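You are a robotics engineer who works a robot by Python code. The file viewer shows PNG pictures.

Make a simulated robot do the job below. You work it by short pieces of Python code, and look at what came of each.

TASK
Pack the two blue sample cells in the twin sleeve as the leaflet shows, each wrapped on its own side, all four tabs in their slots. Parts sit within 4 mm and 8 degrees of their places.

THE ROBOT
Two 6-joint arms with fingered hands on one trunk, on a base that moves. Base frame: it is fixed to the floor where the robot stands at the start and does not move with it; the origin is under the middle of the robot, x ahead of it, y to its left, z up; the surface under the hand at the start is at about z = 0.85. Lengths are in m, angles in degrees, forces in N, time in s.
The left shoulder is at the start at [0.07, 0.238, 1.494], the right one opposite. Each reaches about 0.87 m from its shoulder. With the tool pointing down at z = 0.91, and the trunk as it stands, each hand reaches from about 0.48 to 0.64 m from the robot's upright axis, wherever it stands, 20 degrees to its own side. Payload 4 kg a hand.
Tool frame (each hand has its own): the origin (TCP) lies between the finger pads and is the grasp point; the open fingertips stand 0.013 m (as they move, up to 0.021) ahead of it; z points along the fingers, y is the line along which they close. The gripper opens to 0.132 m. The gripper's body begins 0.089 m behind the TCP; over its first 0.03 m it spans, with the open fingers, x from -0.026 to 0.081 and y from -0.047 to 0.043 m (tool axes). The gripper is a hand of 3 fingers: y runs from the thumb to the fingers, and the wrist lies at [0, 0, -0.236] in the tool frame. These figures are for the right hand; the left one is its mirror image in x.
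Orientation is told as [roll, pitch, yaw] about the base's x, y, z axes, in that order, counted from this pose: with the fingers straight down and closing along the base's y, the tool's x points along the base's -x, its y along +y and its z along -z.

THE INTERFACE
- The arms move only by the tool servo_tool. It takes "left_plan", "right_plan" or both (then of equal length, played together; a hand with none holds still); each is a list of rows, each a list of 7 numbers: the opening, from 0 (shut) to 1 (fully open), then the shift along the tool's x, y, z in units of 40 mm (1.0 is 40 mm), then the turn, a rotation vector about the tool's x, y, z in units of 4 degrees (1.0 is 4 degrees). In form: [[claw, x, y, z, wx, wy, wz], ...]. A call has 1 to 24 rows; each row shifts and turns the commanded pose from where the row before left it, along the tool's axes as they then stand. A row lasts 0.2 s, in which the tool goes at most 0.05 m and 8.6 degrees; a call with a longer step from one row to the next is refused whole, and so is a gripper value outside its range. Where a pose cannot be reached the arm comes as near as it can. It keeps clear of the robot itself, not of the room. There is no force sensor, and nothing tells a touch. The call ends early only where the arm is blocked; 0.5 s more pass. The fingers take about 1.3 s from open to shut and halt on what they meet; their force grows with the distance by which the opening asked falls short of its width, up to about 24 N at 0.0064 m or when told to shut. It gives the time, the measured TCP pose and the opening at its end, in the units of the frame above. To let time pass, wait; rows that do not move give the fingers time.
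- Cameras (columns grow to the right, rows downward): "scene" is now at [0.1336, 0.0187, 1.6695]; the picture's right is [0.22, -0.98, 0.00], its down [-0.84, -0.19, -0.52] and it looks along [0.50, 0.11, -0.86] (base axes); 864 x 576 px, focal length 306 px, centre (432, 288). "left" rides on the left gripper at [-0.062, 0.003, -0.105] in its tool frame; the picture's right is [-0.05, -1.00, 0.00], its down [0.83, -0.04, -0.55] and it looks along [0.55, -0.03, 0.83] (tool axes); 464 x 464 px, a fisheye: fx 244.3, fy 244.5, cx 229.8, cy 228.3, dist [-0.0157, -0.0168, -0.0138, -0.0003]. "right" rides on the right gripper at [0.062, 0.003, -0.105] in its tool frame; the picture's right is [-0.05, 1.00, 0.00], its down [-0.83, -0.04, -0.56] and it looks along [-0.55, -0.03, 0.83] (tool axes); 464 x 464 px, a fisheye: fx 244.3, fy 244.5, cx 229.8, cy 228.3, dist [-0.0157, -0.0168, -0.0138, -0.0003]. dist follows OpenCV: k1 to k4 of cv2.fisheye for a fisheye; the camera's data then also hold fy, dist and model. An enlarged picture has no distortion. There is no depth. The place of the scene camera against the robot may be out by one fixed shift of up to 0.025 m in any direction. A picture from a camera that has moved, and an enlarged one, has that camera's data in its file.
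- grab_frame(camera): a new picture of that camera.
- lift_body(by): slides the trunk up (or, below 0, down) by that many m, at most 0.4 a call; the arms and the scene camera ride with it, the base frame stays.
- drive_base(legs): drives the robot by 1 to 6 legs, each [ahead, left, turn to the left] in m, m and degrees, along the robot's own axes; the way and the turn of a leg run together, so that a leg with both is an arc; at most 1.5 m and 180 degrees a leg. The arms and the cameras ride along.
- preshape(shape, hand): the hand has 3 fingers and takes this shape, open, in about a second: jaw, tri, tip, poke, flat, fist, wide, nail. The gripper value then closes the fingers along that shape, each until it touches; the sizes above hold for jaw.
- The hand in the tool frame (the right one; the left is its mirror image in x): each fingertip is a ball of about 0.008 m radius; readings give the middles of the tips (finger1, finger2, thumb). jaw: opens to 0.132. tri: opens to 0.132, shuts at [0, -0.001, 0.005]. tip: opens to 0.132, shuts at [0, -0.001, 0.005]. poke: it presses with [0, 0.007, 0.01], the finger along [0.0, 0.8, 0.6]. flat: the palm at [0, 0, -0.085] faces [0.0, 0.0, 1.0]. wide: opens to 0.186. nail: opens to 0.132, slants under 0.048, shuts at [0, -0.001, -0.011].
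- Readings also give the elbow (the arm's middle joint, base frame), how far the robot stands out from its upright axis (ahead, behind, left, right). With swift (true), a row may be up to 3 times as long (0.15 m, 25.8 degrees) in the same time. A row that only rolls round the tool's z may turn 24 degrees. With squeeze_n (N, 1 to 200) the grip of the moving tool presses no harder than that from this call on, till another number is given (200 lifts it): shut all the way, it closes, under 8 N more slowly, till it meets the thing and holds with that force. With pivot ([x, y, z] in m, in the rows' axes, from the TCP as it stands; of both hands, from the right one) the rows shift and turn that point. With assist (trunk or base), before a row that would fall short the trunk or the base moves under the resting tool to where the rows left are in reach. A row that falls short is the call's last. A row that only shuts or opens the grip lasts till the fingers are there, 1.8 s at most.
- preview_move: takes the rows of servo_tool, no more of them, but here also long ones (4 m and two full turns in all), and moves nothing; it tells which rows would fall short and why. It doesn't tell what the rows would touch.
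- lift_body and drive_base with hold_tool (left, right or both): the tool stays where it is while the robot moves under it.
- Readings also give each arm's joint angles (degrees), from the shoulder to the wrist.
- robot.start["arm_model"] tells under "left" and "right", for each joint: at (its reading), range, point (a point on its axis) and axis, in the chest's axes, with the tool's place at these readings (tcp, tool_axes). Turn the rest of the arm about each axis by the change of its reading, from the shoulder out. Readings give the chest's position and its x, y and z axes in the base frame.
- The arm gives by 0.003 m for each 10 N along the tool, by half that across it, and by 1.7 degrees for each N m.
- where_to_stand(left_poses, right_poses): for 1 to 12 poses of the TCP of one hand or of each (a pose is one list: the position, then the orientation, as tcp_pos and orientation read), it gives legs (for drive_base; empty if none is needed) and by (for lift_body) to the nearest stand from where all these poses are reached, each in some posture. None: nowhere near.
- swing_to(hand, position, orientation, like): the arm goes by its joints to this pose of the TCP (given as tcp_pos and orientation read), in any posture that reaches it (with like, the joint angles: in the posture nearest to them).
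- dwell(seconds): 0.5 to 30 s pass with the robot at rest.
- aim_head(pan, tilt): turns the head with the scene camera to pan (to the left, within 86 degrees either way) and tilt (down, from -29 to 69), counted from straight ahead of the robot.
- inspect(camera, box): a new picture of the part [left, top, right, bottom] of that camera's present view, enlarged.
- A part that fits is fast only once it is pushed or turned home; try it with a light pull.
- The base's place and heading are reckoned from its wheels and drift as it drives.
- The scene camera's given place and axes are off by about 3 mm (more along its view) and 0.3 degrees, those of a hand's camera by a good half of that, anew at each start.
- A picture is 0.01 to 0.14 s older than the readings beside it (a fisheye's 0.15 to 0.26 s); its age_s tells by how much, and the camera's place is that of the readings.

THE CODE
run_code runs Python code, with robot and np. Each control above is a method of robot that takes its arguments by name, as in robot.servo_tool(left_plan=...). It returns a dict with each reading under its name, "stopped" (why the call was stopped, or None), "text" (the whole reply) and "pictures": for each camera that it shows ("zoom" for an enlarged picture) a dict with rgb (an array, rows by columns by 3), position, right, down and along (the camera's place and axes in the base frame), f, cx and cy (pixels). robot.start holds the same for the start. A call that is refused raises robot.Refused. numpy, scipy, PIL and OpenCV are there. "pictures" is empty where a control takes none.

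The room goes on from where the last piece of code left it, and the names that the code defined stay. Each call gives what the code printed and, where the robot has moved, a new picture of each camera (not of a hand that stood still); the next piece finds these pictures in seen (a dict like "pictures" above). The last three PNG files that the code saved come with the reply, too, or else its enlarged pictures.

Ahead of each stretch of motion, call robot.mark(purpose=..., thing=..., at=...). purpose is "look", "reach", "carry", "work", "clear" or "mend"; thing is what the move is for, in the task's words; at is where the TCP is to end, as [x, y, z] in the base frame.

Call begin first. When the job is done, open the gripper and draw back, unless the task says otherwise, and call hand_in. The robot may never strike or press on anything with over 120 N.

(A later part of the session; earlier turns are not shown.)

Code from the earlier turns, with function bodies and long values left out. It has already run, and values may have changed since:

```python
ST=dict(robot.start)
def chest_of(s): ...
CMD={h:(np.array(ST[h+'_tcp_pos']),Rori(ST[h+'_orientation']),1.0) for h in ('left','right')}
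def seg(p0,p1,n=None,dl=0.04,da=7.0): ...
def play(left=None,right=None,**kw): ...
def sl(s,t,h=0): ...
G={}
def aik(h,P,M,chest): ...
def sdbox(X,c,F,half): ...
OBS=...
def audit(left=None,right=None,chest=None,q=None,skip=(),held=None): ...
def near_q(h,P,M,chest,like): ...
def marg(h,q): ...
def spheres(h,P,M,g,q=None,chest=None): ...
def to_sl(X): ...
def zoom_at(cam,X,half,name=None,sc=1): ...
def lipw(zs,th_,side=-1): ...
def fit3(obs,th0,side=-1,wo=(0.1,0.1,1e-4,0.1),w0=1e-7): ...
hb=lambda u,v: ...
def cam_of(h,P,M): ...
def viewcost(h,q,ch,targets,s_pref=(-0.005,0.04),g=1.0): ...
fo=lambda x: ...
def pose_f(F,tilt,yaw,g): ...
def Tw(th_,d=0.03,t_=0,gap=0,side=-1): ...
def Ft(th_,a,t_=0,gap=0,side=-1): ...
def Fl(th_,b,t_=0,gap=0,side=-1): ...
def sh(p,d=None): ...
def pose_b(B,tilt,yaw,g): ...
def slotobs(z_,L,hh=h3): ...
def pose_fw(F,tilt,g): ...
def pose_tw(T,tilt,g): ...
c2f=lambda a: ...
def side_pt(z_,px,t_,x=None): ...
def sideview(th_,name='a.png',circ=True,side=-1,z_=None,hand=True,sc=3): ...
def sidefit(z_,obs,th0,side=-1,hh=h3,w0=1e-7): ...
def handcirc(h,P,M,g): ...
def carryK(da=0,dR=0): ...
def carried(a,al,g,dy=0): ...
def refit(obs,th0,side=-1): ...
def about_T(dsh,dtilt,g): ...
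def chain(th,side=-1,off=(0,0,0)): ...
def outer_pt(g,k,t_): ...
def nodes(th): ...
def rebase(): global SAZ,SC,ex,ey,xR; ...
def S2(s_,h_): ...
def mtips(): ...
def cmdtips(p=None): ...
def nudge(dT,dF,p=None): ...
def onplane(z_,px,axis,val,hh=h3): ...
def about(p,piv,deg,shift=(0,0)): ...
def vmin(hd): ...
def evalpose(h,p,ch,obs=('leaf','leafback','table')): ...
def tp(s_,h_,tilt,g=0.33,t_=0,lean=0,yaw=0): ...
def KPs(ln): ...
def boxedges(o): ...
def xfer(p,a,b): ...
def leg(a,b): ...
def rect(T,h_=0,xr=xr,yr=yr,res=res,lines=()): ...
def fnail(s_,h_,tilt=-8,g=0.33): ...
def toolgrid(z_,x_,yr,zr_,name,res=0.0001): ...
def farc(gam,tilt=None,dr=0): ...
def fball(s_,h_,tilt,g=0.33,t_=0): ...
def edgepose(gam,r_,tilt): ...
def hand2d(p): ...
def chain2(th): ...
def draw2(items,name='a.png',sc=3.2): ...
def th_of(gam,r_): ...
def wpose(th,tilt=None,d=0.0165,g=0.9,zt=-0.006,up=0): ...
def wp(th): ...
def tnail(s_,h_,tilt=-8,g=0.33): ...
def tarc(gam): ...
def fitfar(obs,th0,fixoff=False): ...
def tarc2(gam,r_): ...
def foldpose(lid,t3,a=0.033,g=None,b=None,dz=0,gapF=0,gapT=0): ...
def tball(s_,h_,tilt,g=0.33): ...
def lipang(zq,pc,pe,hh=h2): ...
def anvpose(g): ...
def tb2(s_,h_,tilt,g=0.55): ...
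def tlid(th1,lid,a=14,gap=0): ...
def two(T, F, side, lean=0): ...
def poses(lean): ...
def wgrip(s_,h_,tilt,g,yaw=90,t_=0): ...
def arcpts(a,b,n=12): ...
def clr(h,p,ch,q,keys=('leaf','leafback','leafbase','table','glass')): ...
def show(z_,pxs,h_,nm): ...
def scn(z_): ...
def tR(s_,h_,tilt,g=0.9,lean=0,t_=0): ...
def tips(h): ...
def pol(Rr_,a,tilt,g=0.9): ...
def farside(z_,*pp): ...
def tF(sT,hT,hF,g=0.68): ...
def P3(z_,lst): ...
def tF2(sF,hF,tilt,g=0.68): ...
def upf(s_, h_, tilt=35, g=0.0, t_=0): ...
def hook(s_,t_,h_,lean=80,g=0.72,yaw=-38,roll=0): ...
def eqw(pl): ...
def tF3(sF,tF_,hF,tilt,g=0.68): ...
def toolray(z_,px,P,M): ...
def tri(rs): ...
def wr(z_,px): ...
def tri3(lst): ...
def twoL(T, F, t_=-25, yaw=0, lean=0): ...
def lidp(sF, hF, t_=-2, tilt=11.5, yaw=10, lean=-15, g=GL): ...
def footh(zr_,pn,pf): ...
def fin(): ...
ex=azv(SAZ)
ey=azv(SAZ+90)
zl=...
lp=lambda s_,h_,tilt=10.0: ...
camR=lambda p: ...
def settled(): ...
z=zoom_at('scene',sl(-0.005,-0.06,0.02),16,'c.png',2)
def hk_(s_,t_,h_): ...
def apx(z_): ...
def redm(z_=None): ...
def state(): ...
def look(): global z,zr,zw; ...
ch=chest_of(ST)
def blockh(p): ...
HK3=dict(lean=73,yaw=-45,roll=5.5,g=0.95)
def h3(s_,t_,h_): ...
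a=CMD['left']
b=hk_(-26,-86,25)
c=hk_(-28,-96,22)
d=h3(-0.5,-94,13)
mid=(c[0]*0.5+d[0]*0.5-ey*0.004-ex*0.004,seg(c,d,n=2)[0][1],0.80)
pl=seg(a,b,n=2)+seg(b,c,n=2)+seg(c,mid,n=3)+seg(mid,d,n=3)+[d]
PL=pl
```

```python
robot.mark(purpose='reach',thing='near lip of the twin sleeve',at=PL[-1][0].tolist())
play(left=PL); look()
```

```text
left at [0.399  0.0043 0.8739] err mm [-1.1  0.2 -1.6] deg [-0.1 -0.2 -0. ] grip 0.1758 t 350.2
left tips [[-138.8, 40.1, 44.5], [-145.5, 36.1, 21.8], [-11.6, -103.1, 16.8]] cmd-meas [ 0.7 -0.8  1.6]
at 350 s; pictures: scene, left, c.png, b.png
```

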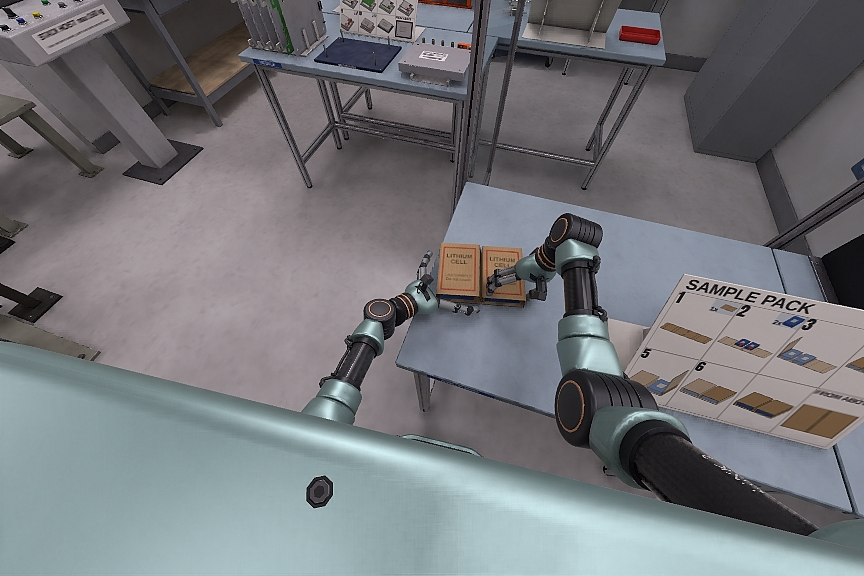

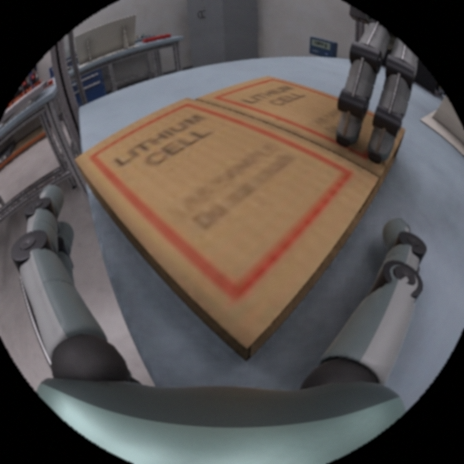

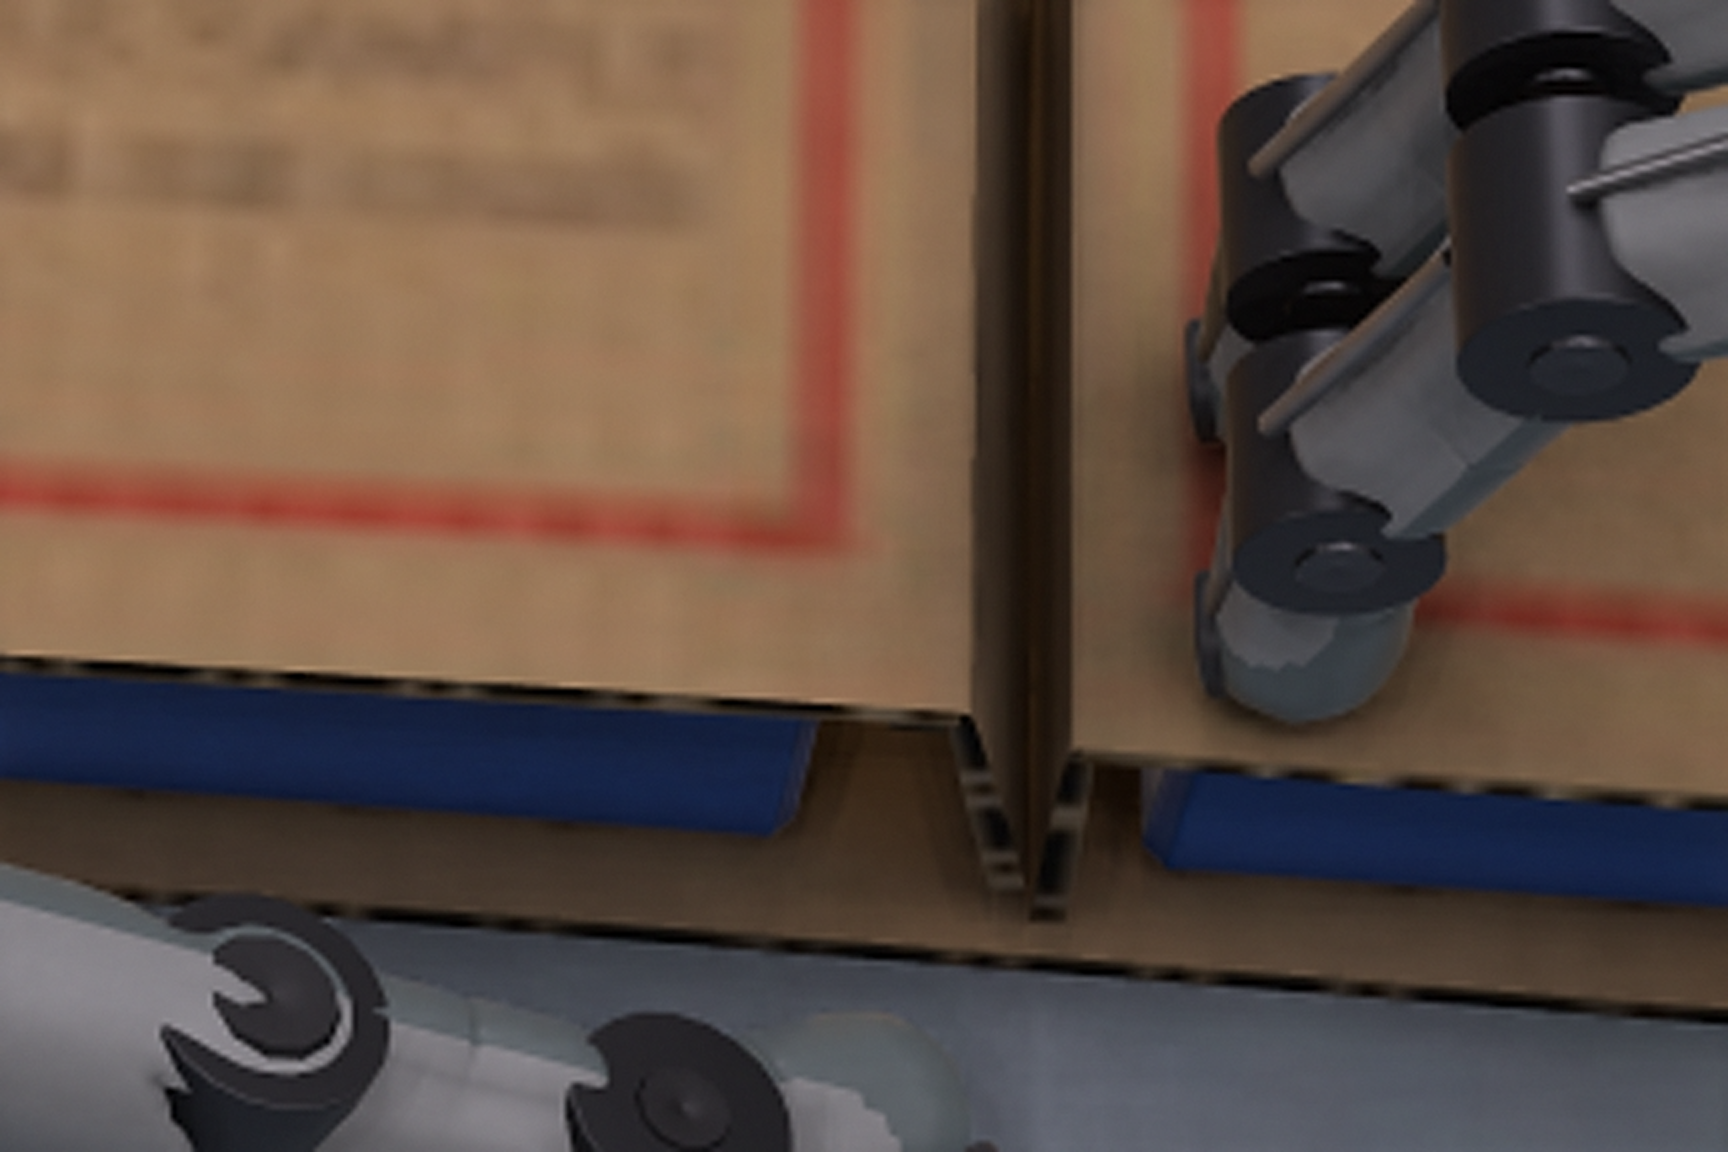

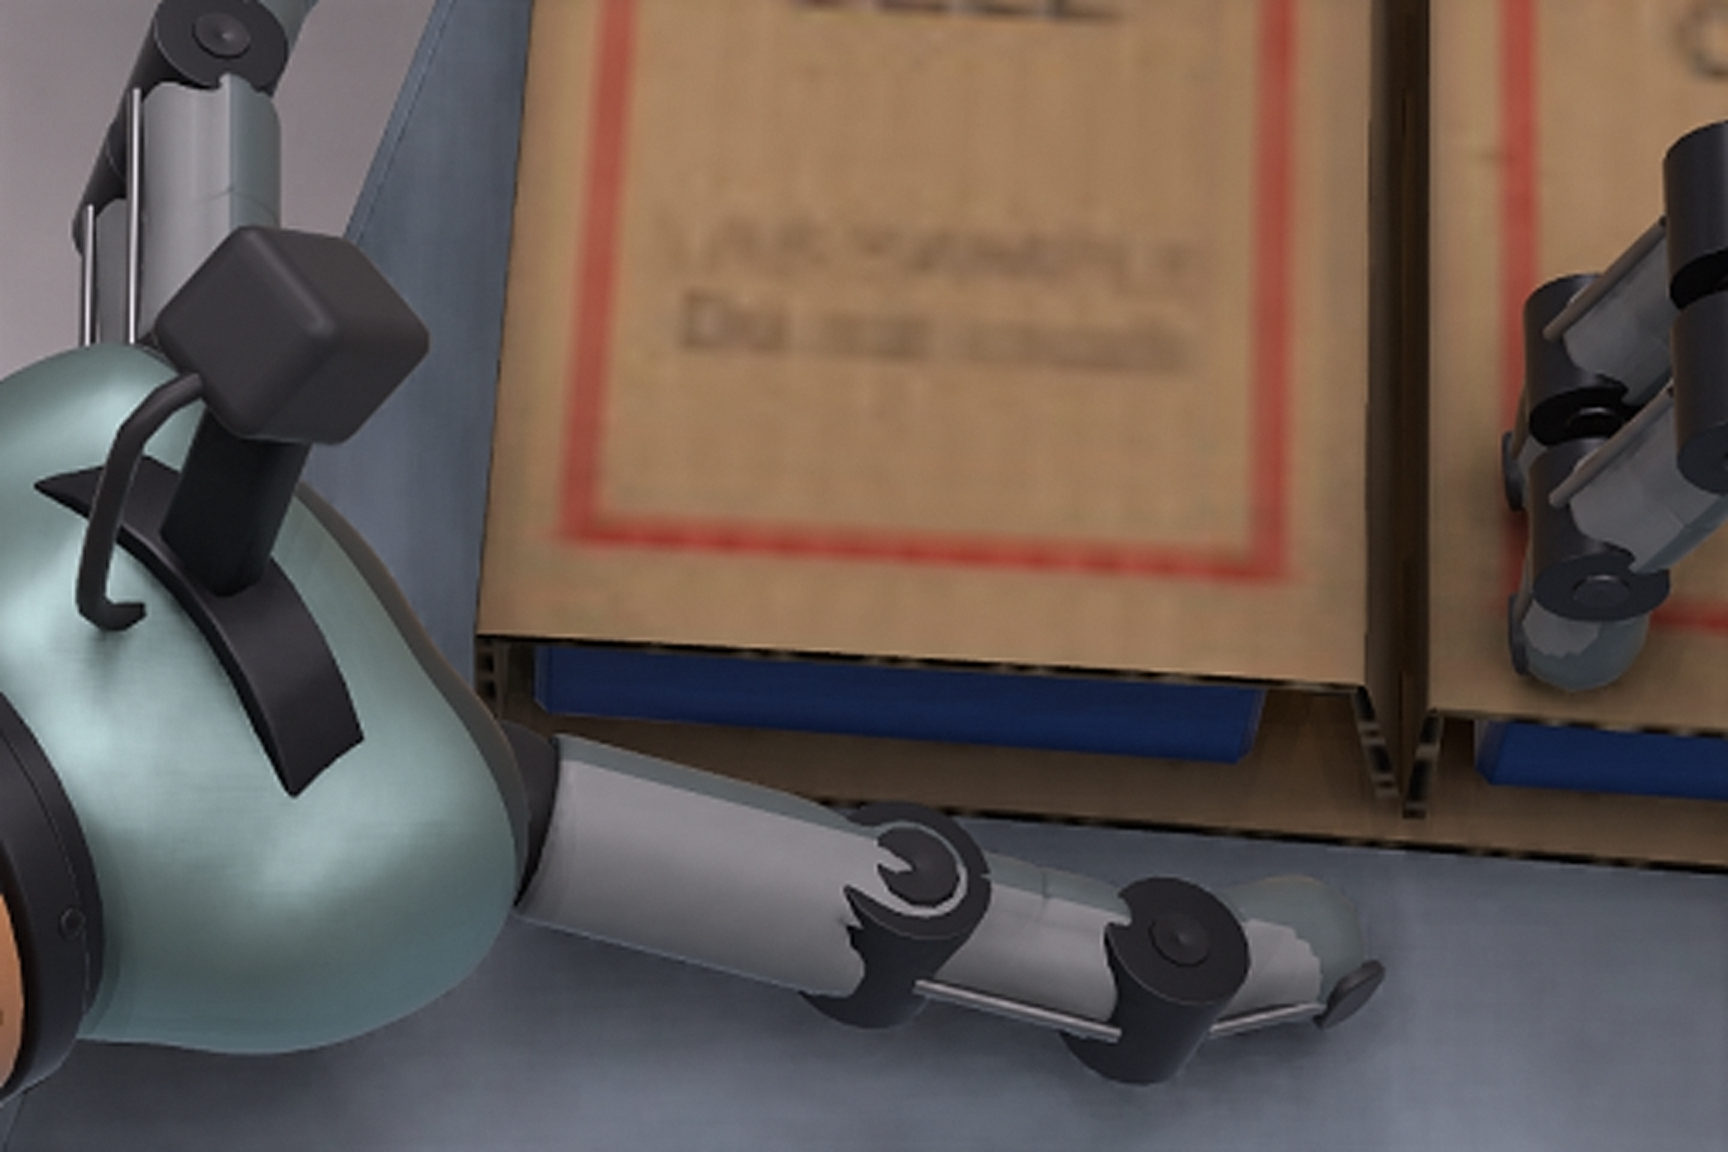

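```python
print(OBS['packN'],OBS['table']); print(ST['left_fingertips'],ST['left_joint angles'])
res=[]
for lean in (55,62,70,77):
  for yaw in (-15,-22,-30,-38):
    for roll in (25,35,45,55):
      for g in (0.3,0.45,0.6):
        p=hook(0,-87,12,lean,g,yaw,roll); p=(p[0]-p[1][:,2]*0.003,p[1],g)
        qs=aik('left',p[0],p[1],ch)
        if not qs: continue
        q=max(qs,key=lambda q:marg('left',q))
        f=np.array([to_sl(p[0]+p[1]@np.array([sx,g*0.093+0.0085,0.005])) for sx in(0.012,-0.012)])
        if f[:,2].min()<48: continue
        res.append((round(marg('left',q),1),lean,yaw,roll,g,q.round().tolist(),f.round().tolist()))
res.sort(reverse=True)
for r_ in res[:40]: print(r_)
```

```text
(array([0.3901, 0.0294, 0.8679]), array([[ 0.7989, -0.6015,  0.    ],
       [ 0.6015,  0.7989,  0.    ],
       [ 0.    ,  0.    ,  1.    ]]), array([0.0575, 0.082 , 0.0185])) (array([1.1948, 0.4266, 0.83  ]), array([[ 0.9205, -0.3907,  0.    ],
       [ 0.3907,  0.9205,  0.    ],
       [ 0.    ,  0.    ,  1.    ]]), array([0.967, 0.324, 0.019]))
[[-0.0126, 0.0961, -0.0087], [0.0114, 0.0958, -0.0093], [-0.0005, -0.097, -0.0111]] [-2.2, -6.2, 0.0, 73.5, 80.5, -33.7, -13.5]
(np.float64(-12.8), 77, -38, 25, 0.6, [-8.0, -13.0, 0.0, 78.0, 86.0, -27.0, -43.0], [[-90.0, -3.0, 54.0], [-79.0, -6.0, 76.0]])
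(np.float64(-16.7), 77, -38, 35, 0.6, [-9.0, -15.0, 0.0, 80.0, 82.0, -27.0, -50.0], [[-79.0, -6.0, 74.0], [-66.0, -10.0, 94.0]])
(np.float64(-18.4), 70, -38, 25, 0.6, [-8.0, -15.0, 0.0, 83.0, 60.0, -27.0, -19.0], [[-86.0, 1.0, 53.0], [-74.0, 0.0, 73.0]])
(np.float64(-19.8), 77, -38, 35, 0.45, [-10.0, -16.0, 0.0, 79.0, 85.0, -27.0, -54.0], [[-63.0, -22.0, 59.0], [-50.0, -27.0, 78.0]])
(np.float64(-21.3), 77, -38, 45, 0.6, [-10.0, -16.0, 0.0, 82.0, 78.0, -27.0, -57.0], [[-67.0, -10.0, 92.0], [-51.0, -18.0, 109.0]])
(np.float64(-22.7), 70, -38, 35, 0.6, [-9.0, -17.0, 0.0, 85.0, 56.0, -28.0, -27.0], [[-75.0, 0.0, 72.0], [-60.0, -3.0, 90.0]])
(np.float64(-23.3), 77, -38, 45, 0.45, [-10.0, -17.0, 0.0, 80.0, 82.0, -27.0, -62.0], [[-54.0, -26.0, 73.0], [-38.0, -33.0, 90.0]])
(np.float64(-24.7), 77, -30, 25, 0.6, [-12.0, -17.0, 0.0, 80.0, 93.0, -20.0, -52.0], [[-100.0, -17.0, 54.0], [-89.0, -17.0, 76.0]])
(np.float64(-25.2), 77, -38, 45, 0.3, [-11.0, -18.0, 0.0, 78.0, 86.0, -27.0, -67.0], [[-41.0, -41.0, 54.0], [-25.0, -49.0, 71.0]])
(np.float64(-25.2), 62, -38, 25, 0.6, [-7.0, -18.0, 0.0, 87.0, 35.0, -33.0, 2.0], [[-83.0, 5.0, 50.0], [-69.0, 7.0, 69.0]])
(np.float64(-25.9), 70, -38, 35, 0.45, [-10.0, -18.0, 0.0, 84.0, 58.0, -27.0, -30.0], [[-60.0, -18.0, 57.0], [-45.0, -21.0, 75.0]])
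(np.float64(-26.4), 77, -38, 55, 0.6, [-11.0, -18.0, 0.0, 84.0, 75.0, -28.0, -66.0], [[-52.0, -17.0, 108.0], [-34.0, -27.0, 122.0]])
(np.float64(-27.3), 77, -38, 55, 0.45, [-11.0, -18.0, 0.0, 82.0, 79.0, -27.0, -71.0], [[-42.0, -31.0, 86.0], [-25.0, -41.0, 99.0]])
(np.float64(-27.7), 70, -38, 45, 0.6, [-9.0, -18.0, 0.0, 86.0, 53.0, -29.0, -35.0], [[-61.0, -3.0, 89.0], [-44.0, -8.0, 105.0]])
(np.float64(-28.0), 77, -38, 55, 0.3, [-11.0, -19.0, 0.0, 79.0, 84.0, -27.0, -76.0], [[-33.0, -45.0, 64.0], [-16.0, -55.0, 77.0]])
(np.float64(-29.0), 77, -30, 35, 0.6, [-12.0, -19.0, 0.0, 82.0, 88.0, -20.0, -58.0], [[-90.0, -17.0, 74.0], [-76.0, -20.0, 94.0]])
(np.float64(-29.8), 70, -38, 45, 0.45, [-10.0, -19.0, 0.0, 85.0, 56.0, -28.0, -39.0], [[-49.0, -20.0, 71.0], [-32.0, -26.0, 87.0]])
(np.float64(-29.9), 62, -38, 35, 0.6, [-7.0, -19.0, 0.0, 88.0, 33.0, -34.0, -7.0], [[-70.0, 7.0, 68.0], [-53.0, 6.0, 86.0]])
(np.float64(-30.7), 70, -30, 25, 0.6, [-12.0, -19.0, 0.0, 85.0, 57.0, -20.0, -19.0], [[-98.0, -12.0, 53.0], [-85.0, -11.0, 73.0]])
(np.float64(-31.8), 70, -38, 45, 0.3, [-11.0, -20.0, 0.0, 83.0, 59.0, -27.0, -43.0], [[-38.0, -37.0, 52.0], [-21.0, -43.0, 68.0]])
(np.float64(-31.9), 77, -30, 35, 0.45, [-13.0, -20.0, 0.0, 80.0, 93.0, -20.0, -65.0], [[-72.0, -32.0, 59.0], [-58.0, -35.0, 78.0]])
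(np.float64(-33.2), 70, -38, 55, 0.6, [-10.0, -20.0, 0.0, 88.0, 50.0, -29.0, -44.0], [[-45.0, -8.0, 105.0], [-26.0, -16.0, 118.0]])
(np.float64(-33.3), 62, -38, 35, 0.45, [-9.0, -20.0, 0.0, 87.0, 33.0, -32.0, -9.0], [[-56.0, -13.0, 54.0], [-40.0, -14.0, 71.0]])
(np.float64(-34.0), 77, -30, 45, 0.6, [-13.0, -21.0, 0.0, 83.0, 84.0, -20.0, -65.0], [[-77.0, -20.0, 92.0], [-60.0, -25.0, 109.0]])
(np.float64(-34.1), 70, -38, 55, 0.45, [-11.0, -21.0, 0.0, 86.0, 54.0, -28.0, -48.0], [[-37.0, -24.0, 83.0], [-19.0, -32.0, 96.0]])
(np.float64(-34.8), 70, -38, 55, 0.3, [-11.0, -21.0, 0.0, 84.0, 57.0, -27.0, -52.0], [[-29.0, -40.0, 62.0], [-11.0, -48.0, 75.0]])
(np.float64(-35.2), 62, -38, 45, 0.6, [-8.0, -21.0, 0.0, 89.0, 30.0, -34.0, -16.0], [[-54.0, 6.0, 85.0], [-36.0, 2.0, 100.0]])
(np.float64(-35.3), 70, -30, 35, 0.6, [-12.0, -21.0, 0.0, 86.0, 53.0, -20.0, -26.0], [[-86.0, -11.0, 72.0], [-71.0, -12.0, 90.0]])
(np.float64(-35.8), 77, -30, 45, 0.45, [-13.0, -21.0, 0.0, 81.0, 90.0, -20.0, -72.0], [[-62.0, -34.0, 73.0], [-45.0, -39.0, 90.0]])
(np.float64(-36.0), 55, -38, 35, 0.6, [-5.0, -21.0, 0.0, 89.0, 18.0, -40.0, 5.0], [[-66.0, 12.0, 64.0], [-48.0, 12.0, 80.0]])
(np.float64(-37.4), 77, -22, 25, 0.6, [-14.0, -22.0, 0.0, 80.0, 112.0, -14.0, -73.0], [[-109.0, -31.0, 54.0], [-98.0, -31.0, 76.0]])
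(np.float64(-37.4), 77, -30, 45, 0.3, [-13.0, -22.0, 0.0, 79.0, 96.0, -20.0, -80.0], [[-47.0, -48.0, 54.0], [-30.0, -53.0, 71.0]])
(np.float64(-37.5), 62, -38, 45, 0.45, [-9.0, -22.0, 0.0, 88.0, 32.0, -33.0, -18.0], [[-44.0, -14.0, 67.0], [-26.0, -18.0, 82.0]])
(np.float64(-37.6), 62, -30, 25, 0.6, [-11.0, -22.0, 0.0, 89.0, 27.0, -26.0, 9.0], [[-95.0, -7.0, 50.0], [-81.0, -4.0, 69.0]])
(np.float64(-38.5), 70, -30, 35, 0.45, [-13.0, -22.0, 0.0, 85.0, 57.0, -19.0, -31.0], [[-69.0, -27.0, 57.0], [-54.0, -28.0, 75.0]])
(np.float64(-39.4), 77, -30, 55, 0.6, [-14.0, -22.0, 0.0, 85.0, 80.0, -20.0, -74.0], [[-61.0, -25.0, 108.0], [-42.0, -32.0, 122.0]])
(np.float64(-39.7), 62, -38, 45, 0.3, [-10.0, -22.0, 0.0, 87.0, 33.0, -31.0, -21.0], [[-34.0, -33.0, 50.0], [-16.0, -37.0, 65.0]])
(np.float64(-39.7), 55, -38, 35, 0.45, [-7.0, -22.0, 0.0, 89.0, 18.0, -39.0, 3.0], [[-53.0, -9.0, 51.0], [-35.0, -9.0, 67.0]])
(np.float64(-39.9), 77, -30, 55, 0.45, [-14.0, -23.0, 0.0, 82.0, 87.0, -20.0, -81.0], [[-50.0, -37.0, 86.0], [-31.0, -45.0, 99.0]])
(np.float64(-40.3), 77, -30, 55, 0.3, [-14.0, -23.0, 0.0, 79.0, 94.0, -20.0, -89.0], [[-38.0, -50.0, 64.0], [-20.0, -57.0, 77.0]])
at 350 s; pictures: none, as the robot has not moved
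```

```python
PN=(sl(-0.0585,0,0.0165),OBS['packN'][1],np.array([0.0555,0.082,0.0195]))
def clr(p):
    X,r=spheres('left',*eqw([p])[0]); 
    d=sdbox(X,*PN)-r
    return d[:7].min(), d[7:19].min(), d[19:23].min(), (sdbox(X[:-1],*OBS['table'])-r[:-1]).min()
XR,rR=spheres('right',*CMD['right'],np.array(ST['right_joint angles']),ch)
res=[]
for lean in (62,68,74,80):
  for yaw in (-45,-52,-60,-68,-76,-84):
    for roll in (10,20,30,40,50,60):
      for g in (0.15,0.3,0.45,0.6,0.75):
        p=hook(0,-87,12,lean,g,yaw,roll); p=(p[0]-p[1][:,2]*0.003,p[1],g)
        qs=aik('left',p[0],p[1],ch)
        if not qs: continue
        q=max(qs,key=lambda q:marg('left',q))
        c=clr(p)
        if min(c[:3])<0.003: continue
        X,r=spheres('left',*eqw([p])[0],q,ch)
        aa=(np.linalg.norm(X[:,None]-XR[None],axis=2)-r[:,None]-rR[None]).min()
        f=np.array([to_sl(p[0]+p[1]@np.array([sx,g*0.093+0.0085,0.005])) for sx in(0.012,-0.012)])
        res.append((round(float(marg('left',q)),1),lean,yaw,roll,g,q.round().tolist(),f.round().tolist(),(np.array(c)*1000).round().tolist(),round(float(aa),3),to_sl(p[0]-p[1][:,2]*0.236).round().tolist()))
res.sort(reverse=True)
for r_ in res[:30]: print(r_)
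print(to_sl(ch[0]), to_sl(ch[0]+ch[1]@G['left']['S']))
```

```text
(12.0, 80, -68, 50, 0.6, [7.0, -5.0, 0.0, 65.0, 84.0, -57.0, -65.0], [[-19.0, 5.0, 102.0], [-10.0, -11.0, 117.0]], [6.0, 45.0, 4.0, 9.0], 0.017, [-227.0, -134.0, 103.0])
(11.7, 74, -76, 50, 0.45, [12.0, -5.0, 0.0, 62.0, 75.0, -63.0, -60.0], [[2.0, -10.0, 79.0], [10.0, -27.0, 94.0]], [3.0, 35.0, 5.0, 5.0], 0.007, [-221.0, -108.0, 116.0])
(11.5, 80, -60, 30, 0.6, [5.0, -5.0, 0.0, 64.0, 89.0, -49.0, -49.0], [[-50.0, 20.0, 65.0], [-41.0, 12.0, 86.0]], [4.0, 17.0, 8.0, 6.0], 0.017, [-228.0, -154.0, 86.0])
(11.1, 80, -68, 50, 0.45, [7.0, -5.0, 0.0, 63.0, 85.0, -56.0, -67.0], [[-16.0, -13.0, 81.0], [-6.0, -29.0, 96.0]], [5.0, 35.0, 11.0, 3.0], 0.017, [-225.0, -143.0, 92.0])
(11.1, 68, -76, 30, 0.45, [14.0, -6.0, 0.0, 61.0, 67.0, -62.0, -36.0], [[-7.0, 8.0, 49.0], [3.0, -2.0, 68.0]], [4.0, 5.0, 4.0, 9.0], 0.017, [-217.0, -96.0, 125.0])
(10.5, 74, -68, 40, 0.6, [9.0, -6.0, 0.0, 66.0, 75.0, -56.0, -47.0], [[-20.0, 20.0, 83.0], [-10.0, 7.0, 100.0]], [8.0, 39.0, 4.0, 10.0], 0.017, [-222.0, -123.0, 118.0])
(10.4, 80, -68, 50, 0.3, [6.0, -6.0, 0.0, 62.0, 86.0, -56.0, -69.0], [[-12.0, -31.0, 60.0], [-3.0, -47.0, 75.0]], [6.0, 16.0, 17.0, -4.0], 0.007, [-223.0, -152.0, 82.0])
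(9.8, 74, -76, 60, 0.45, [10.0, -6.0, 0.0, 65.0, 73.0, -63.0, -69.0], [[8.0, -22.0, 90.0], [16.0, -42.0, 102.0]], [7.0, 48.0, 6.0, 4.0], 0.003, [-218.0, -115.0, 120.0])
(9.3, 80, -68, 60, 0.6, [6.0, -6.0, 0.0, 68.0, 82.0, -57.0, -73.0], [[-10.0, -10.0, 116.0], [-0.0, -29.0, 128.0]], [13.0, 56.0, 5.0, 9.0], 0.017, [-222.0, -142.0, 109.0])
(9.3, 74, -68, 40, 0.45, [7.0, -6.0, 0.0, 66.0, 75.0, -55.0, -49.0], [[-17.0, -2.0, 65.0], [-6.0, -14.0, 83.0]], [7.0, 22.0, 12.0, 6.0], 0.017, [-220.0, -134.0, 110.0])
(9.3, 68, -84, 60, 0.3, [15.0, -6.0, 0.0, 61.0, 65.0, -69.0, -68.0], [[17.0, -38.0, 65.0], [24.0, -58.0, 76.0]], [4.0, 28.0, 4.0, 1.0], -0.009, [-211.0, -91.0, 132.0])
(9.2, 80, -60, 30, 0.45, [4.0, -6.0, 0.0, 64.0, 89.0, -49.0, -50.0], [[-40.0, -2.0, 51.0], [-31.0, -11.0, 72.0]], [5.0, 8.0, 16.0, -1.0], 0.017, [-223.0, -165.0, 79.0])
(9.1, 80, -68, 60, 0.45, [5.0, -6.0, 0.0, 66.0, 84.0, -56.0, -75.0], [[-9.0, -25.0, 92.0], [1.0, -43.0, 104.0]], [10.0, 44.0, 10.0, 2.0], 0.013, [-222.0, -149.0, 97.0])
(9.1, 68, -76, 40, 0.45, [13.0, -6.0, 0.0, 64.0, 66.0, -62.0, -44.0], [[1.0, 1.0, 63.0], [11.0, -12.0, 80.0]], [9.0, 20.0, 5.0, 8.0], 0.017, [-213.0, -100.0, 132.0])
(8.9, 80, -60, 40, 0.6, [3.0, -6.0, 0.0, 68.0, 86.0, -49.0, -56.0], [[-41.0, 12.0, 84.0], [-31.0, 0.0, 103.0]], [10.0, 32.0, 8.0, 8.0], 0.017, [-223.0, -159.0, 95.0])
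(8.9, 80, -68, 60, 0.3, [5.0, -6.0, 0.0, 64.0, 85.0, -56.0, -78.0], [[-7.0, -39.0, 68.0], [2.0, -58.0, 80.0]], [11.0, 25.0, 15.0, -6.0], 0.006, [-221.0, -156.0, 85.0])
(8.6, 68, -76, 40, 0.3, [11.0, -6.0, 0.0, 64.0, 66.0, -62.0, -45.0], [[-1.0, -21.0, 47.0], [10.0, -35.0, 64.0]], [5.0, 3.0, 13.0, 4.0], -0.001, [-214.0, -111.0, 124.0])
(8.2, 74, -68, 40, 0.3, [6.0, -6.0, 0.0, 66.0, 76.0, -55.0, -51.0], [[-13.0, -24.0, 48.0], [-3.0, -36.0, 66.0]], [8.0, 4.0, 19.0, 2.0], 0.007, [-218.0, -145.0, 101.0])
(7.8, 74, -60, 30, 0.6, [4.0, -7.0, 0.0, 70.0, 76.0, -48.0, -37.0], [[-45.0, 23.0, 64.0], [-34.0, 15.0, 84.0]], [9.0, 20.0, 7.0, 10.0], 0.017, [-220.0, -149.0, 109.0])
(7.6, 74, -68, 50, 0.6, [7.0, -7.0, 0.0, 70.0, 73.0, -56.0, -55.0], [[-10.0, 8.0, 99.0], [0.0, -7.0, 114.0]], [15.0, 53.0, 4.0, 10.0], 0.017, [-217.0, -130.0, 126.0])
(7.1, 80, -60, 40, 0.45, [2.0, -7.0, 0.0, 67.0, 87.0, -49.0, -58.0], [[-33.0, -8.0, 67.0], [-23.0, -20.0, 85.0]], [12.0, 23.0, 15.0, 4.0], 0.017, [-219.0, -169.0, 86.0])
(7.1, 74, -68, 50, 0.45, [6.0, -7.0, 0.0, 69.0, 74.0, -55.0, -57.0], [[-9.0, -11.0, 79.0], [2.0, -26.0, 94.0]], [11.0, 35.0, 11.0, 5.0], 0.013, [-216.0, -139.0, 116.0])
(7.0, 68, -68, 30, 0.45, [8.0, -7.0, 0.0, 69.0, 65.0, -55.0, -32.0], [[-20.0, 6.0, 49.0], [-9.0, -2.0, 68.0]], [9.0, 5.0, 12.0, 9.0], 0.017, [-214.0, -126.0, 125.0])
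(7.0, 68, -76, 50, 0.3, [10.0, -7.0, 0.0, 66.0, 65.0, -62.0, -54.0], [[5.0, -28.0, 57.0], [15.0, -44.0, 71.0]], [8.0, 14.0, 13.0, 3.0], -0.011, [-211.0, -115.0, 128.0])
(6.9, 68, -76, 50, 0.45, [11.0, -7.0, 0.0, 67.0, 64.0, -63.0, -53.0], [[8.0, -8.0, 76.0], [18.0, -25.0, 91.0]], [13.0, 34.0, 6.0, 7.0], 0.004, [-210.0, -106.0, 138.0])
(6.8, 62, -84, 40, 0.3, [16.0, -7.0, 0.0, 61.0, 58.0, -69.0, -43.0], [[12.0, -22.0, 45.0], [22.0, -36.0, 61.0]], [10.0, 10.0, 6.0, 6.0], -0.006, [-203.0, -80.0, 146.0])
(6.5, 74, -68, 50, 0.3, [5.0, -7.0, 0.0, 68.0, 75.0, -55.0, -60.0], [[-8.0, -29.0, 58.0], [3.0, -45.0, 73.0]], [11.0, 15.0, 17.0, 1.0], 0.001, [-216.0, -149.0, 105.0])
(6.1, 62, -84, 50, 0.15, [14.0, -7.0, 0.0, 64.0, 57.0, -69.0, -53.0], [[10.0, -47.0, 35.0], [19.0, -65.0, 49.0]], [6.0, 5.0, 11.0, 2.0], -0.01, [-204.0, -94.0, 140.0])
(6.0, 62, -76, 30, 0.45, [13.0, -7.0, 0.0, 65.0, 57.0, -63.0, -28.0], [[-3.0, 9.0, 47.0], [9.0, -1.0, 65.0]], [14.0, 3.0, 6.0, 10.0], 0.017, [-205.0, -93.0, 147.0])
(5.9, 80, -60, 50, 0.6, [2.0, -7.0, 0.0, 71.0, 84.0, -49.0, -64.0], [[-32.0, 1.0, 102.0], [-20.0, -13.0, 117.0]], [16.0, 45.0, 8.0, 9.0], 0.017, [-218.0, -165.0, 103.0])
[ -93.9191 -584.6416  538.8273] [-319.5028 -487.2724  539.4496]
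at 350 s; pictures: none, as the robot has not moved
```

```python
def zb(g): return np.interp(g,[0,0.62,0.8,0.95,1],[0.004,0.0036,-0.002,-0.011,-0.014])
def th(s_,t_,h_,lean=75,yaw=-59,roll=35,g=0.5):
    M=hook(0,0,0,lean,g,yaw,roll)[1]
    return (sl(s_/1000,t_/1000,h_/1000)-M@np.array([0,-(g*0.093+0.009),zb(g)]),M,g)
def balls(p):
    g=p[2]; return [to_sl(p[0]+p[1]@np.array(v)).round(1).tolist() for v in([0.012,g*0.093+0.0085,zb(g)+0.0015],[-0.012,g*0.093+0.0085,zb(g)+0.0015],[0,-(g*0.093+0.009),zb(g)])]
print(balls(CMD['left']))
pl=[th(-11,-103,18,73.3,-46,10,0.93),th(-10,-103,18,73.6,-48,16,0.87),th(-9,-102,17,74,-50,21,0.80),th(-7,-101,16,74.3,-52,26,0.72),th(-5,-99,15,74.6,-55,30,0.64),th(-3,-97,14,75,-57,33,0.56),th(-1.5,-95,13.5),th(-0.5,-93,13),th(-0.5,-93,13)]
for p in pl: print(balls(p),(np.array(clr(p))*1000).round())
audit(left=eqw(pl))
for p in (th(-0.5,-87,13),th(-0.5,-80,13),th(-6,-80,9)): print((np.array(clr(p))*1000).round(),marg('left',near_q('left',p[0],p[1],ch,np.array(ST['left_joint angles']))))
PL=pl
```

```text
[[-145.8, 35.8, 23.3], [-139.2, 39.1, 46.2], [-10.6, -104.1, 17.4]]
[[-137.3, 38.7, 37.9], [-129.5, 40.4, 60.6], [-11.0, -103.0, 18.0]] [15. -0. -1.  6.]
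[[-118.5, 35.7, 53.9], [-109.3, 35.1, 76.1], [-10.0, -103.0, 18.0]] [19.  5.  4. 15.]
[[-100.2, 29.7, 63.1], [-90.0, 27.1, 84.6], [-9.0, -102.0, 17.0]] [23. 16. 10. 18.]
[[-81.0, 20.5, 69.1], [-70.0, 15.8, 89.9], [-7.0, -101.0, 16.0]] [25. 24. 16. 16.]
[[-62.5, 12.4, 70.4], [-51.1, 5.8, 90.4], [-5.0, -99.0, 15.0]] [25. 27. 19. 14.]
[[-48.7, 2.8, 67.9], [-37.2, -5.4, 87.3], [-3.0, -97.0, 14.0]] [24. 24. 21. 11.]
[[-38.5, -3.6, 64.8], [-27.1, -12.8, 83.8], [-1.5, -95.0, 13.5]] [21. 21. 21.  9.]
[[-37.5, -1.6, 64.3], [-26.1, -10.8, 83.3], [-0.5, -93.0, 13.0]] [19. 21. 19.  8.]
[[-37.5, -1.6, 64.3], [-26.1, -10.8, 83.3], [-0.5, -93.0, 13.0]] [19. 21. 19.  8.]
left 9 rows; unreachable 0 margin 4.2 maxstep 5.0 end q [  1.  -8.   0.  73.  76. -47. -43.]
  clear {'table': 0.006, 'glass': 0.356, 'leaf': 0.321, 'leafback': 0.359, 'leafbase': 0.312, 'cellN': 0.001, 'cellF': 0.015, 'packN': -0.007, 'packF': 0.002}
  arm-arm 0.02 at row 7
[15. 21. 13.  8.] 4.896524427144957
[10. 21.  6.  8.] 5.630052489727664
[ 7. 17.  6.  4.] 7.863859400333528
at 350 s; pictures: none, as the robot has not moved
```

```python
pl=[th(-11,-104,18,73.3,-45,11,0.95),th(-10.5,-104,18,73.6,-46.5,18,0.91),th(-9,-102,17,74,-49,24,0.82),th(-7,-101,16,74.3,-52,28,0.72),th(-5,-99,15,74.6,-55,31,0.64),th(-3,-97,14,75,-57,33,0.56),th(-1.5,-95,13.5),th(-0.5,-93,13),th(-0.5,-93,13)]
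for p in pl[:4]: print(balls(p),(np.array(clr(p))*1000).round())
robot.mark(purpose='reach',thing='near lip of the twin sleeve',at=pl[-1][0].tolist())
play(left=pl); look()
```

```text
[[-141.3, 38.6, 41.8], [-133.2, 40.1, 64.3], [-11.0, -104.0, 18.0]] [16.  2. -2.  8.]
[[-124.8, 37.5, 62.0], [-115.0, 36.6, 83.9], [-10.5, -104.0, 18.0]] [20. 11.  2. 18.]
[[-100.9, 30.4, 72.5], [-89.9, 27.0, 93.6], [-9.0, -102.0, 17.0]] [25. 23.  9. 19.]
[[-78.7, 19.8, 73.8], [-67.3, 14.4, 94.2], [-7.0, -101.0, 16.0]] [27. 29. 16. 16.]
left at [0.4544 0.0137 0.8952] err mm [-0.8 -0.1 -1.9] deg [-0.1 -0.1 -0.3] grip 0.0935 t 352.5
left tips [[-25.9, -11.4, 80.3], [-35.5, -2.8, 60.3], [0.6, -91.8, 12.0]] cmd-meas [ 0.7 -0.4  1.9]
at 352 s; pictures: scene, left, c.png, b.png
```

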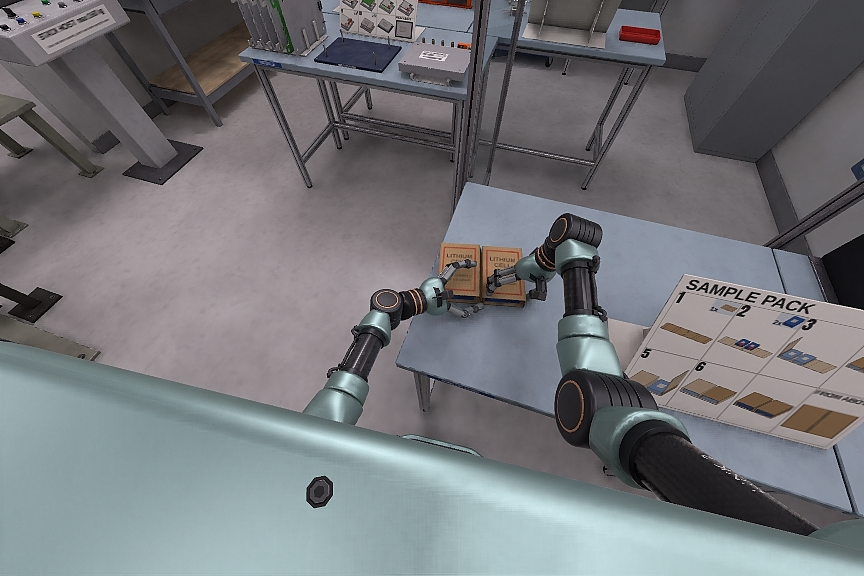

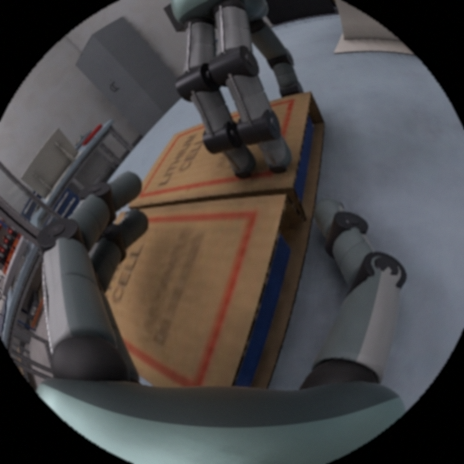

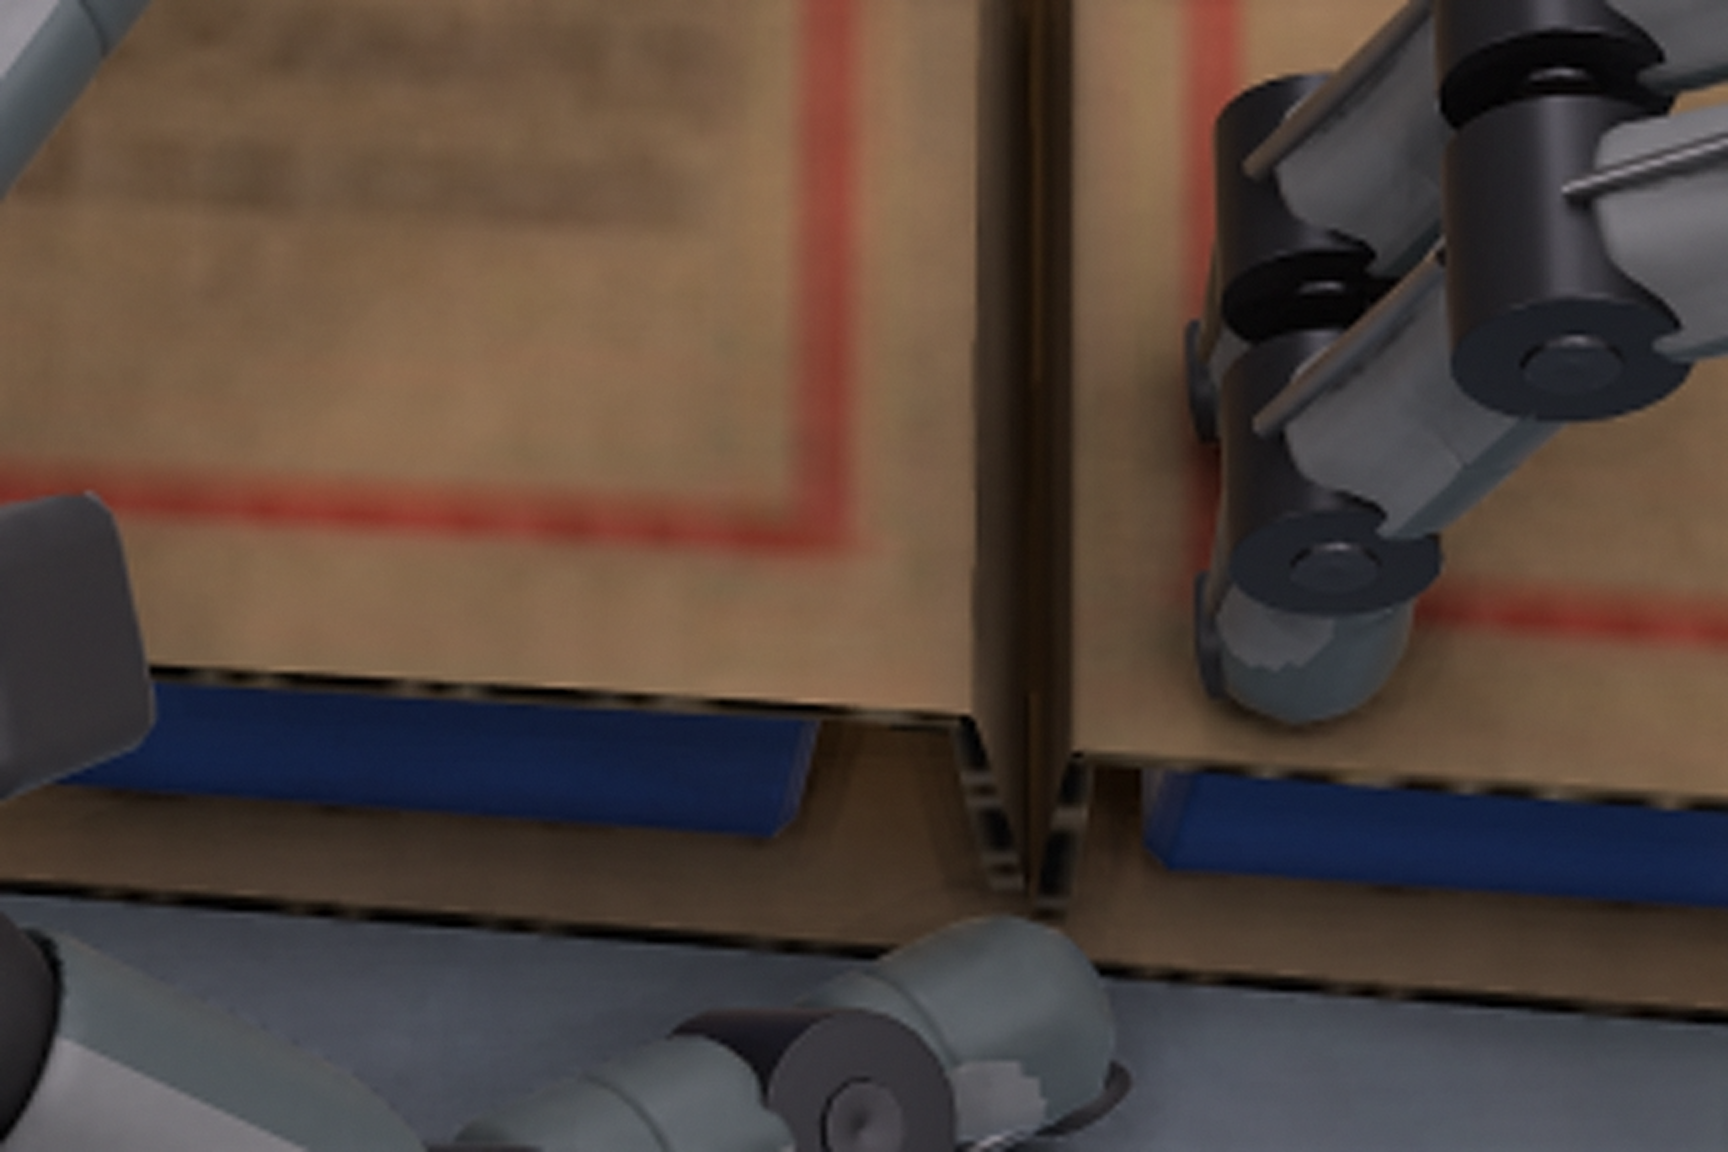

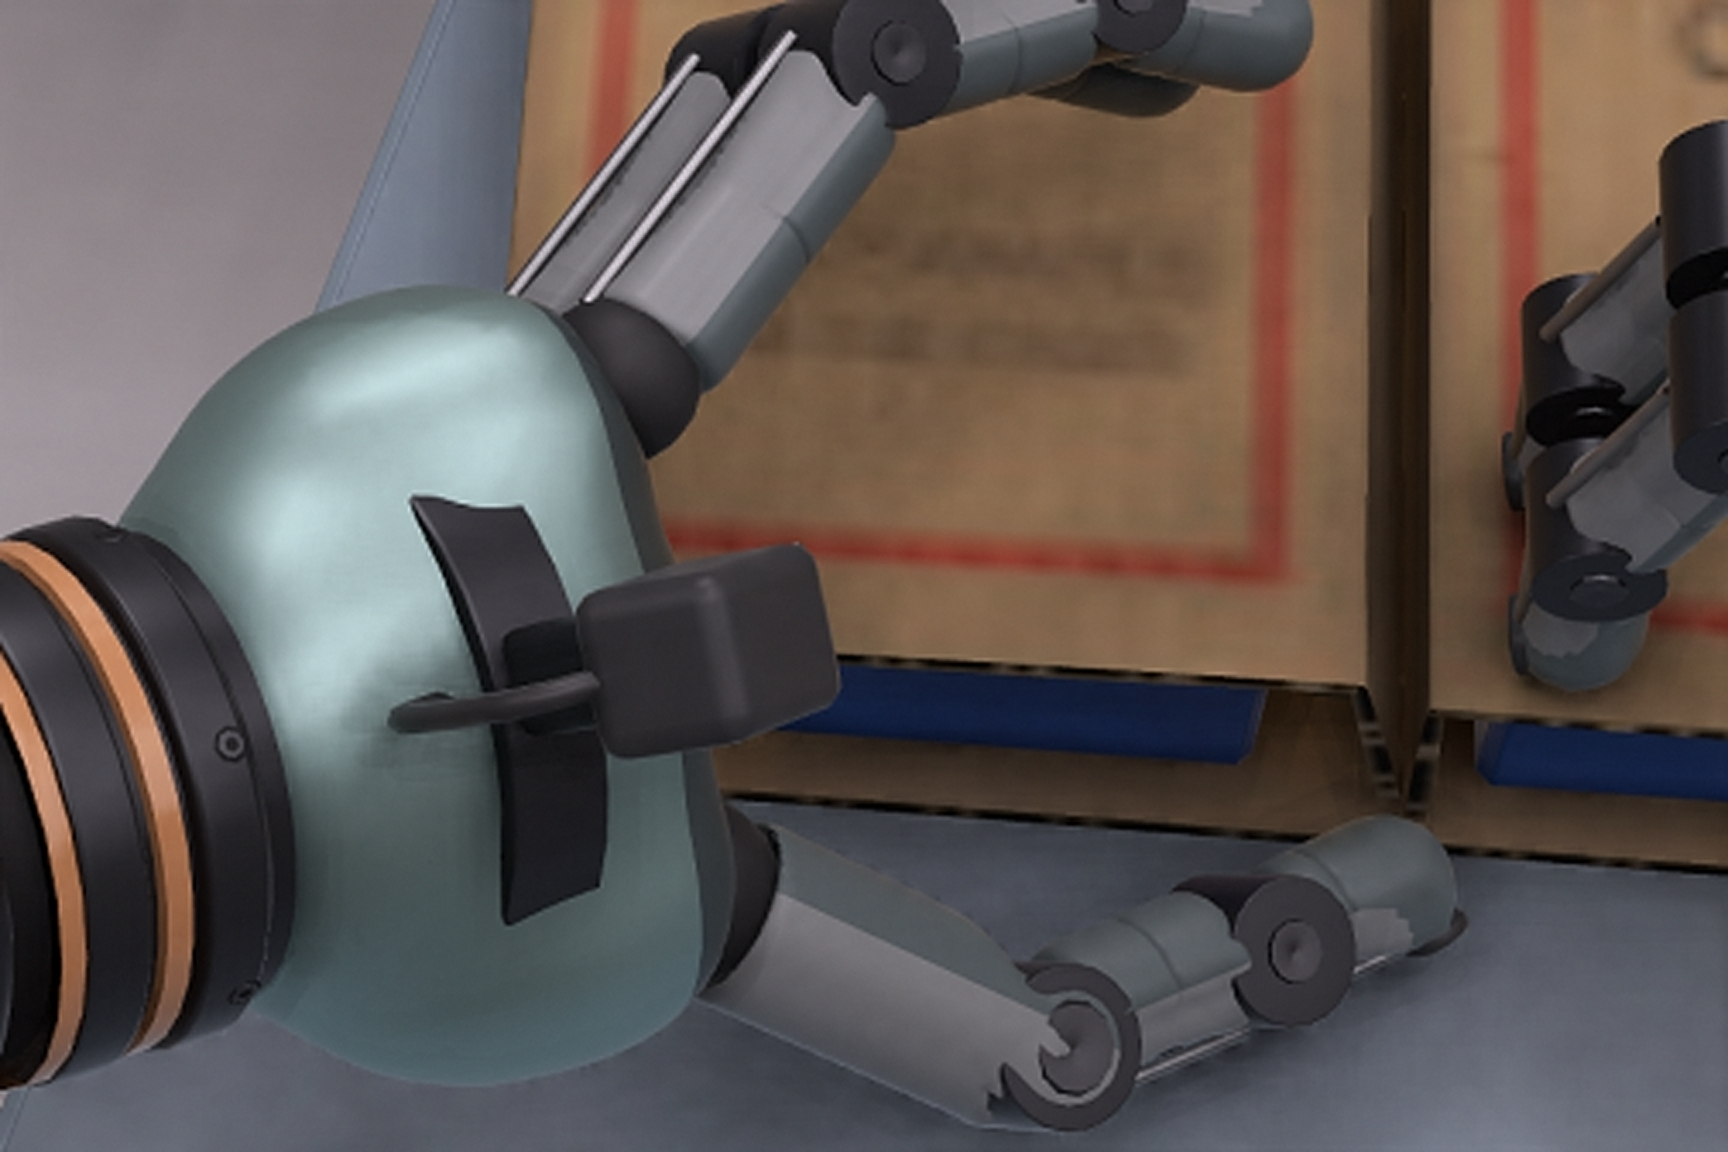

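```python
def look2():
    tips('left')
    global z,zl
    z=zoom_at('scene',sl(-0.005,-0.06,0.02),16,'c.png',2)
    zl=zoom_at('left',sl(-0.003,-0.08,0.018),45,'b.png',2)
pl=[th(-0.7,-89.5,13.5),th(-0.9,-86.5,14),th(-1.5,-84,15),th(-2.2,-82,15.8),th(-2.2,-82,15.8)]
robot.mark(purpose='work',thing='near lip of the twin sleeve',at=pl[-1][0].tolist())
play(left=pl); look2()
```

```text
left at [0.4469 0.0209 0.8989] err mm [-0.3 -0.7 -1. ] deg [-0.2 -0.2 -0.4] grip 0.0923 t 353.7
left tips [[-28.2, -0.3, 85.1], [-38.7, 9.5, 66.4], [-2.8, -83.8, 14.9]] cmd-meas [0.7 0.4 1. ]
at 354 s; pictures: scene, left, c.png, b.png
```

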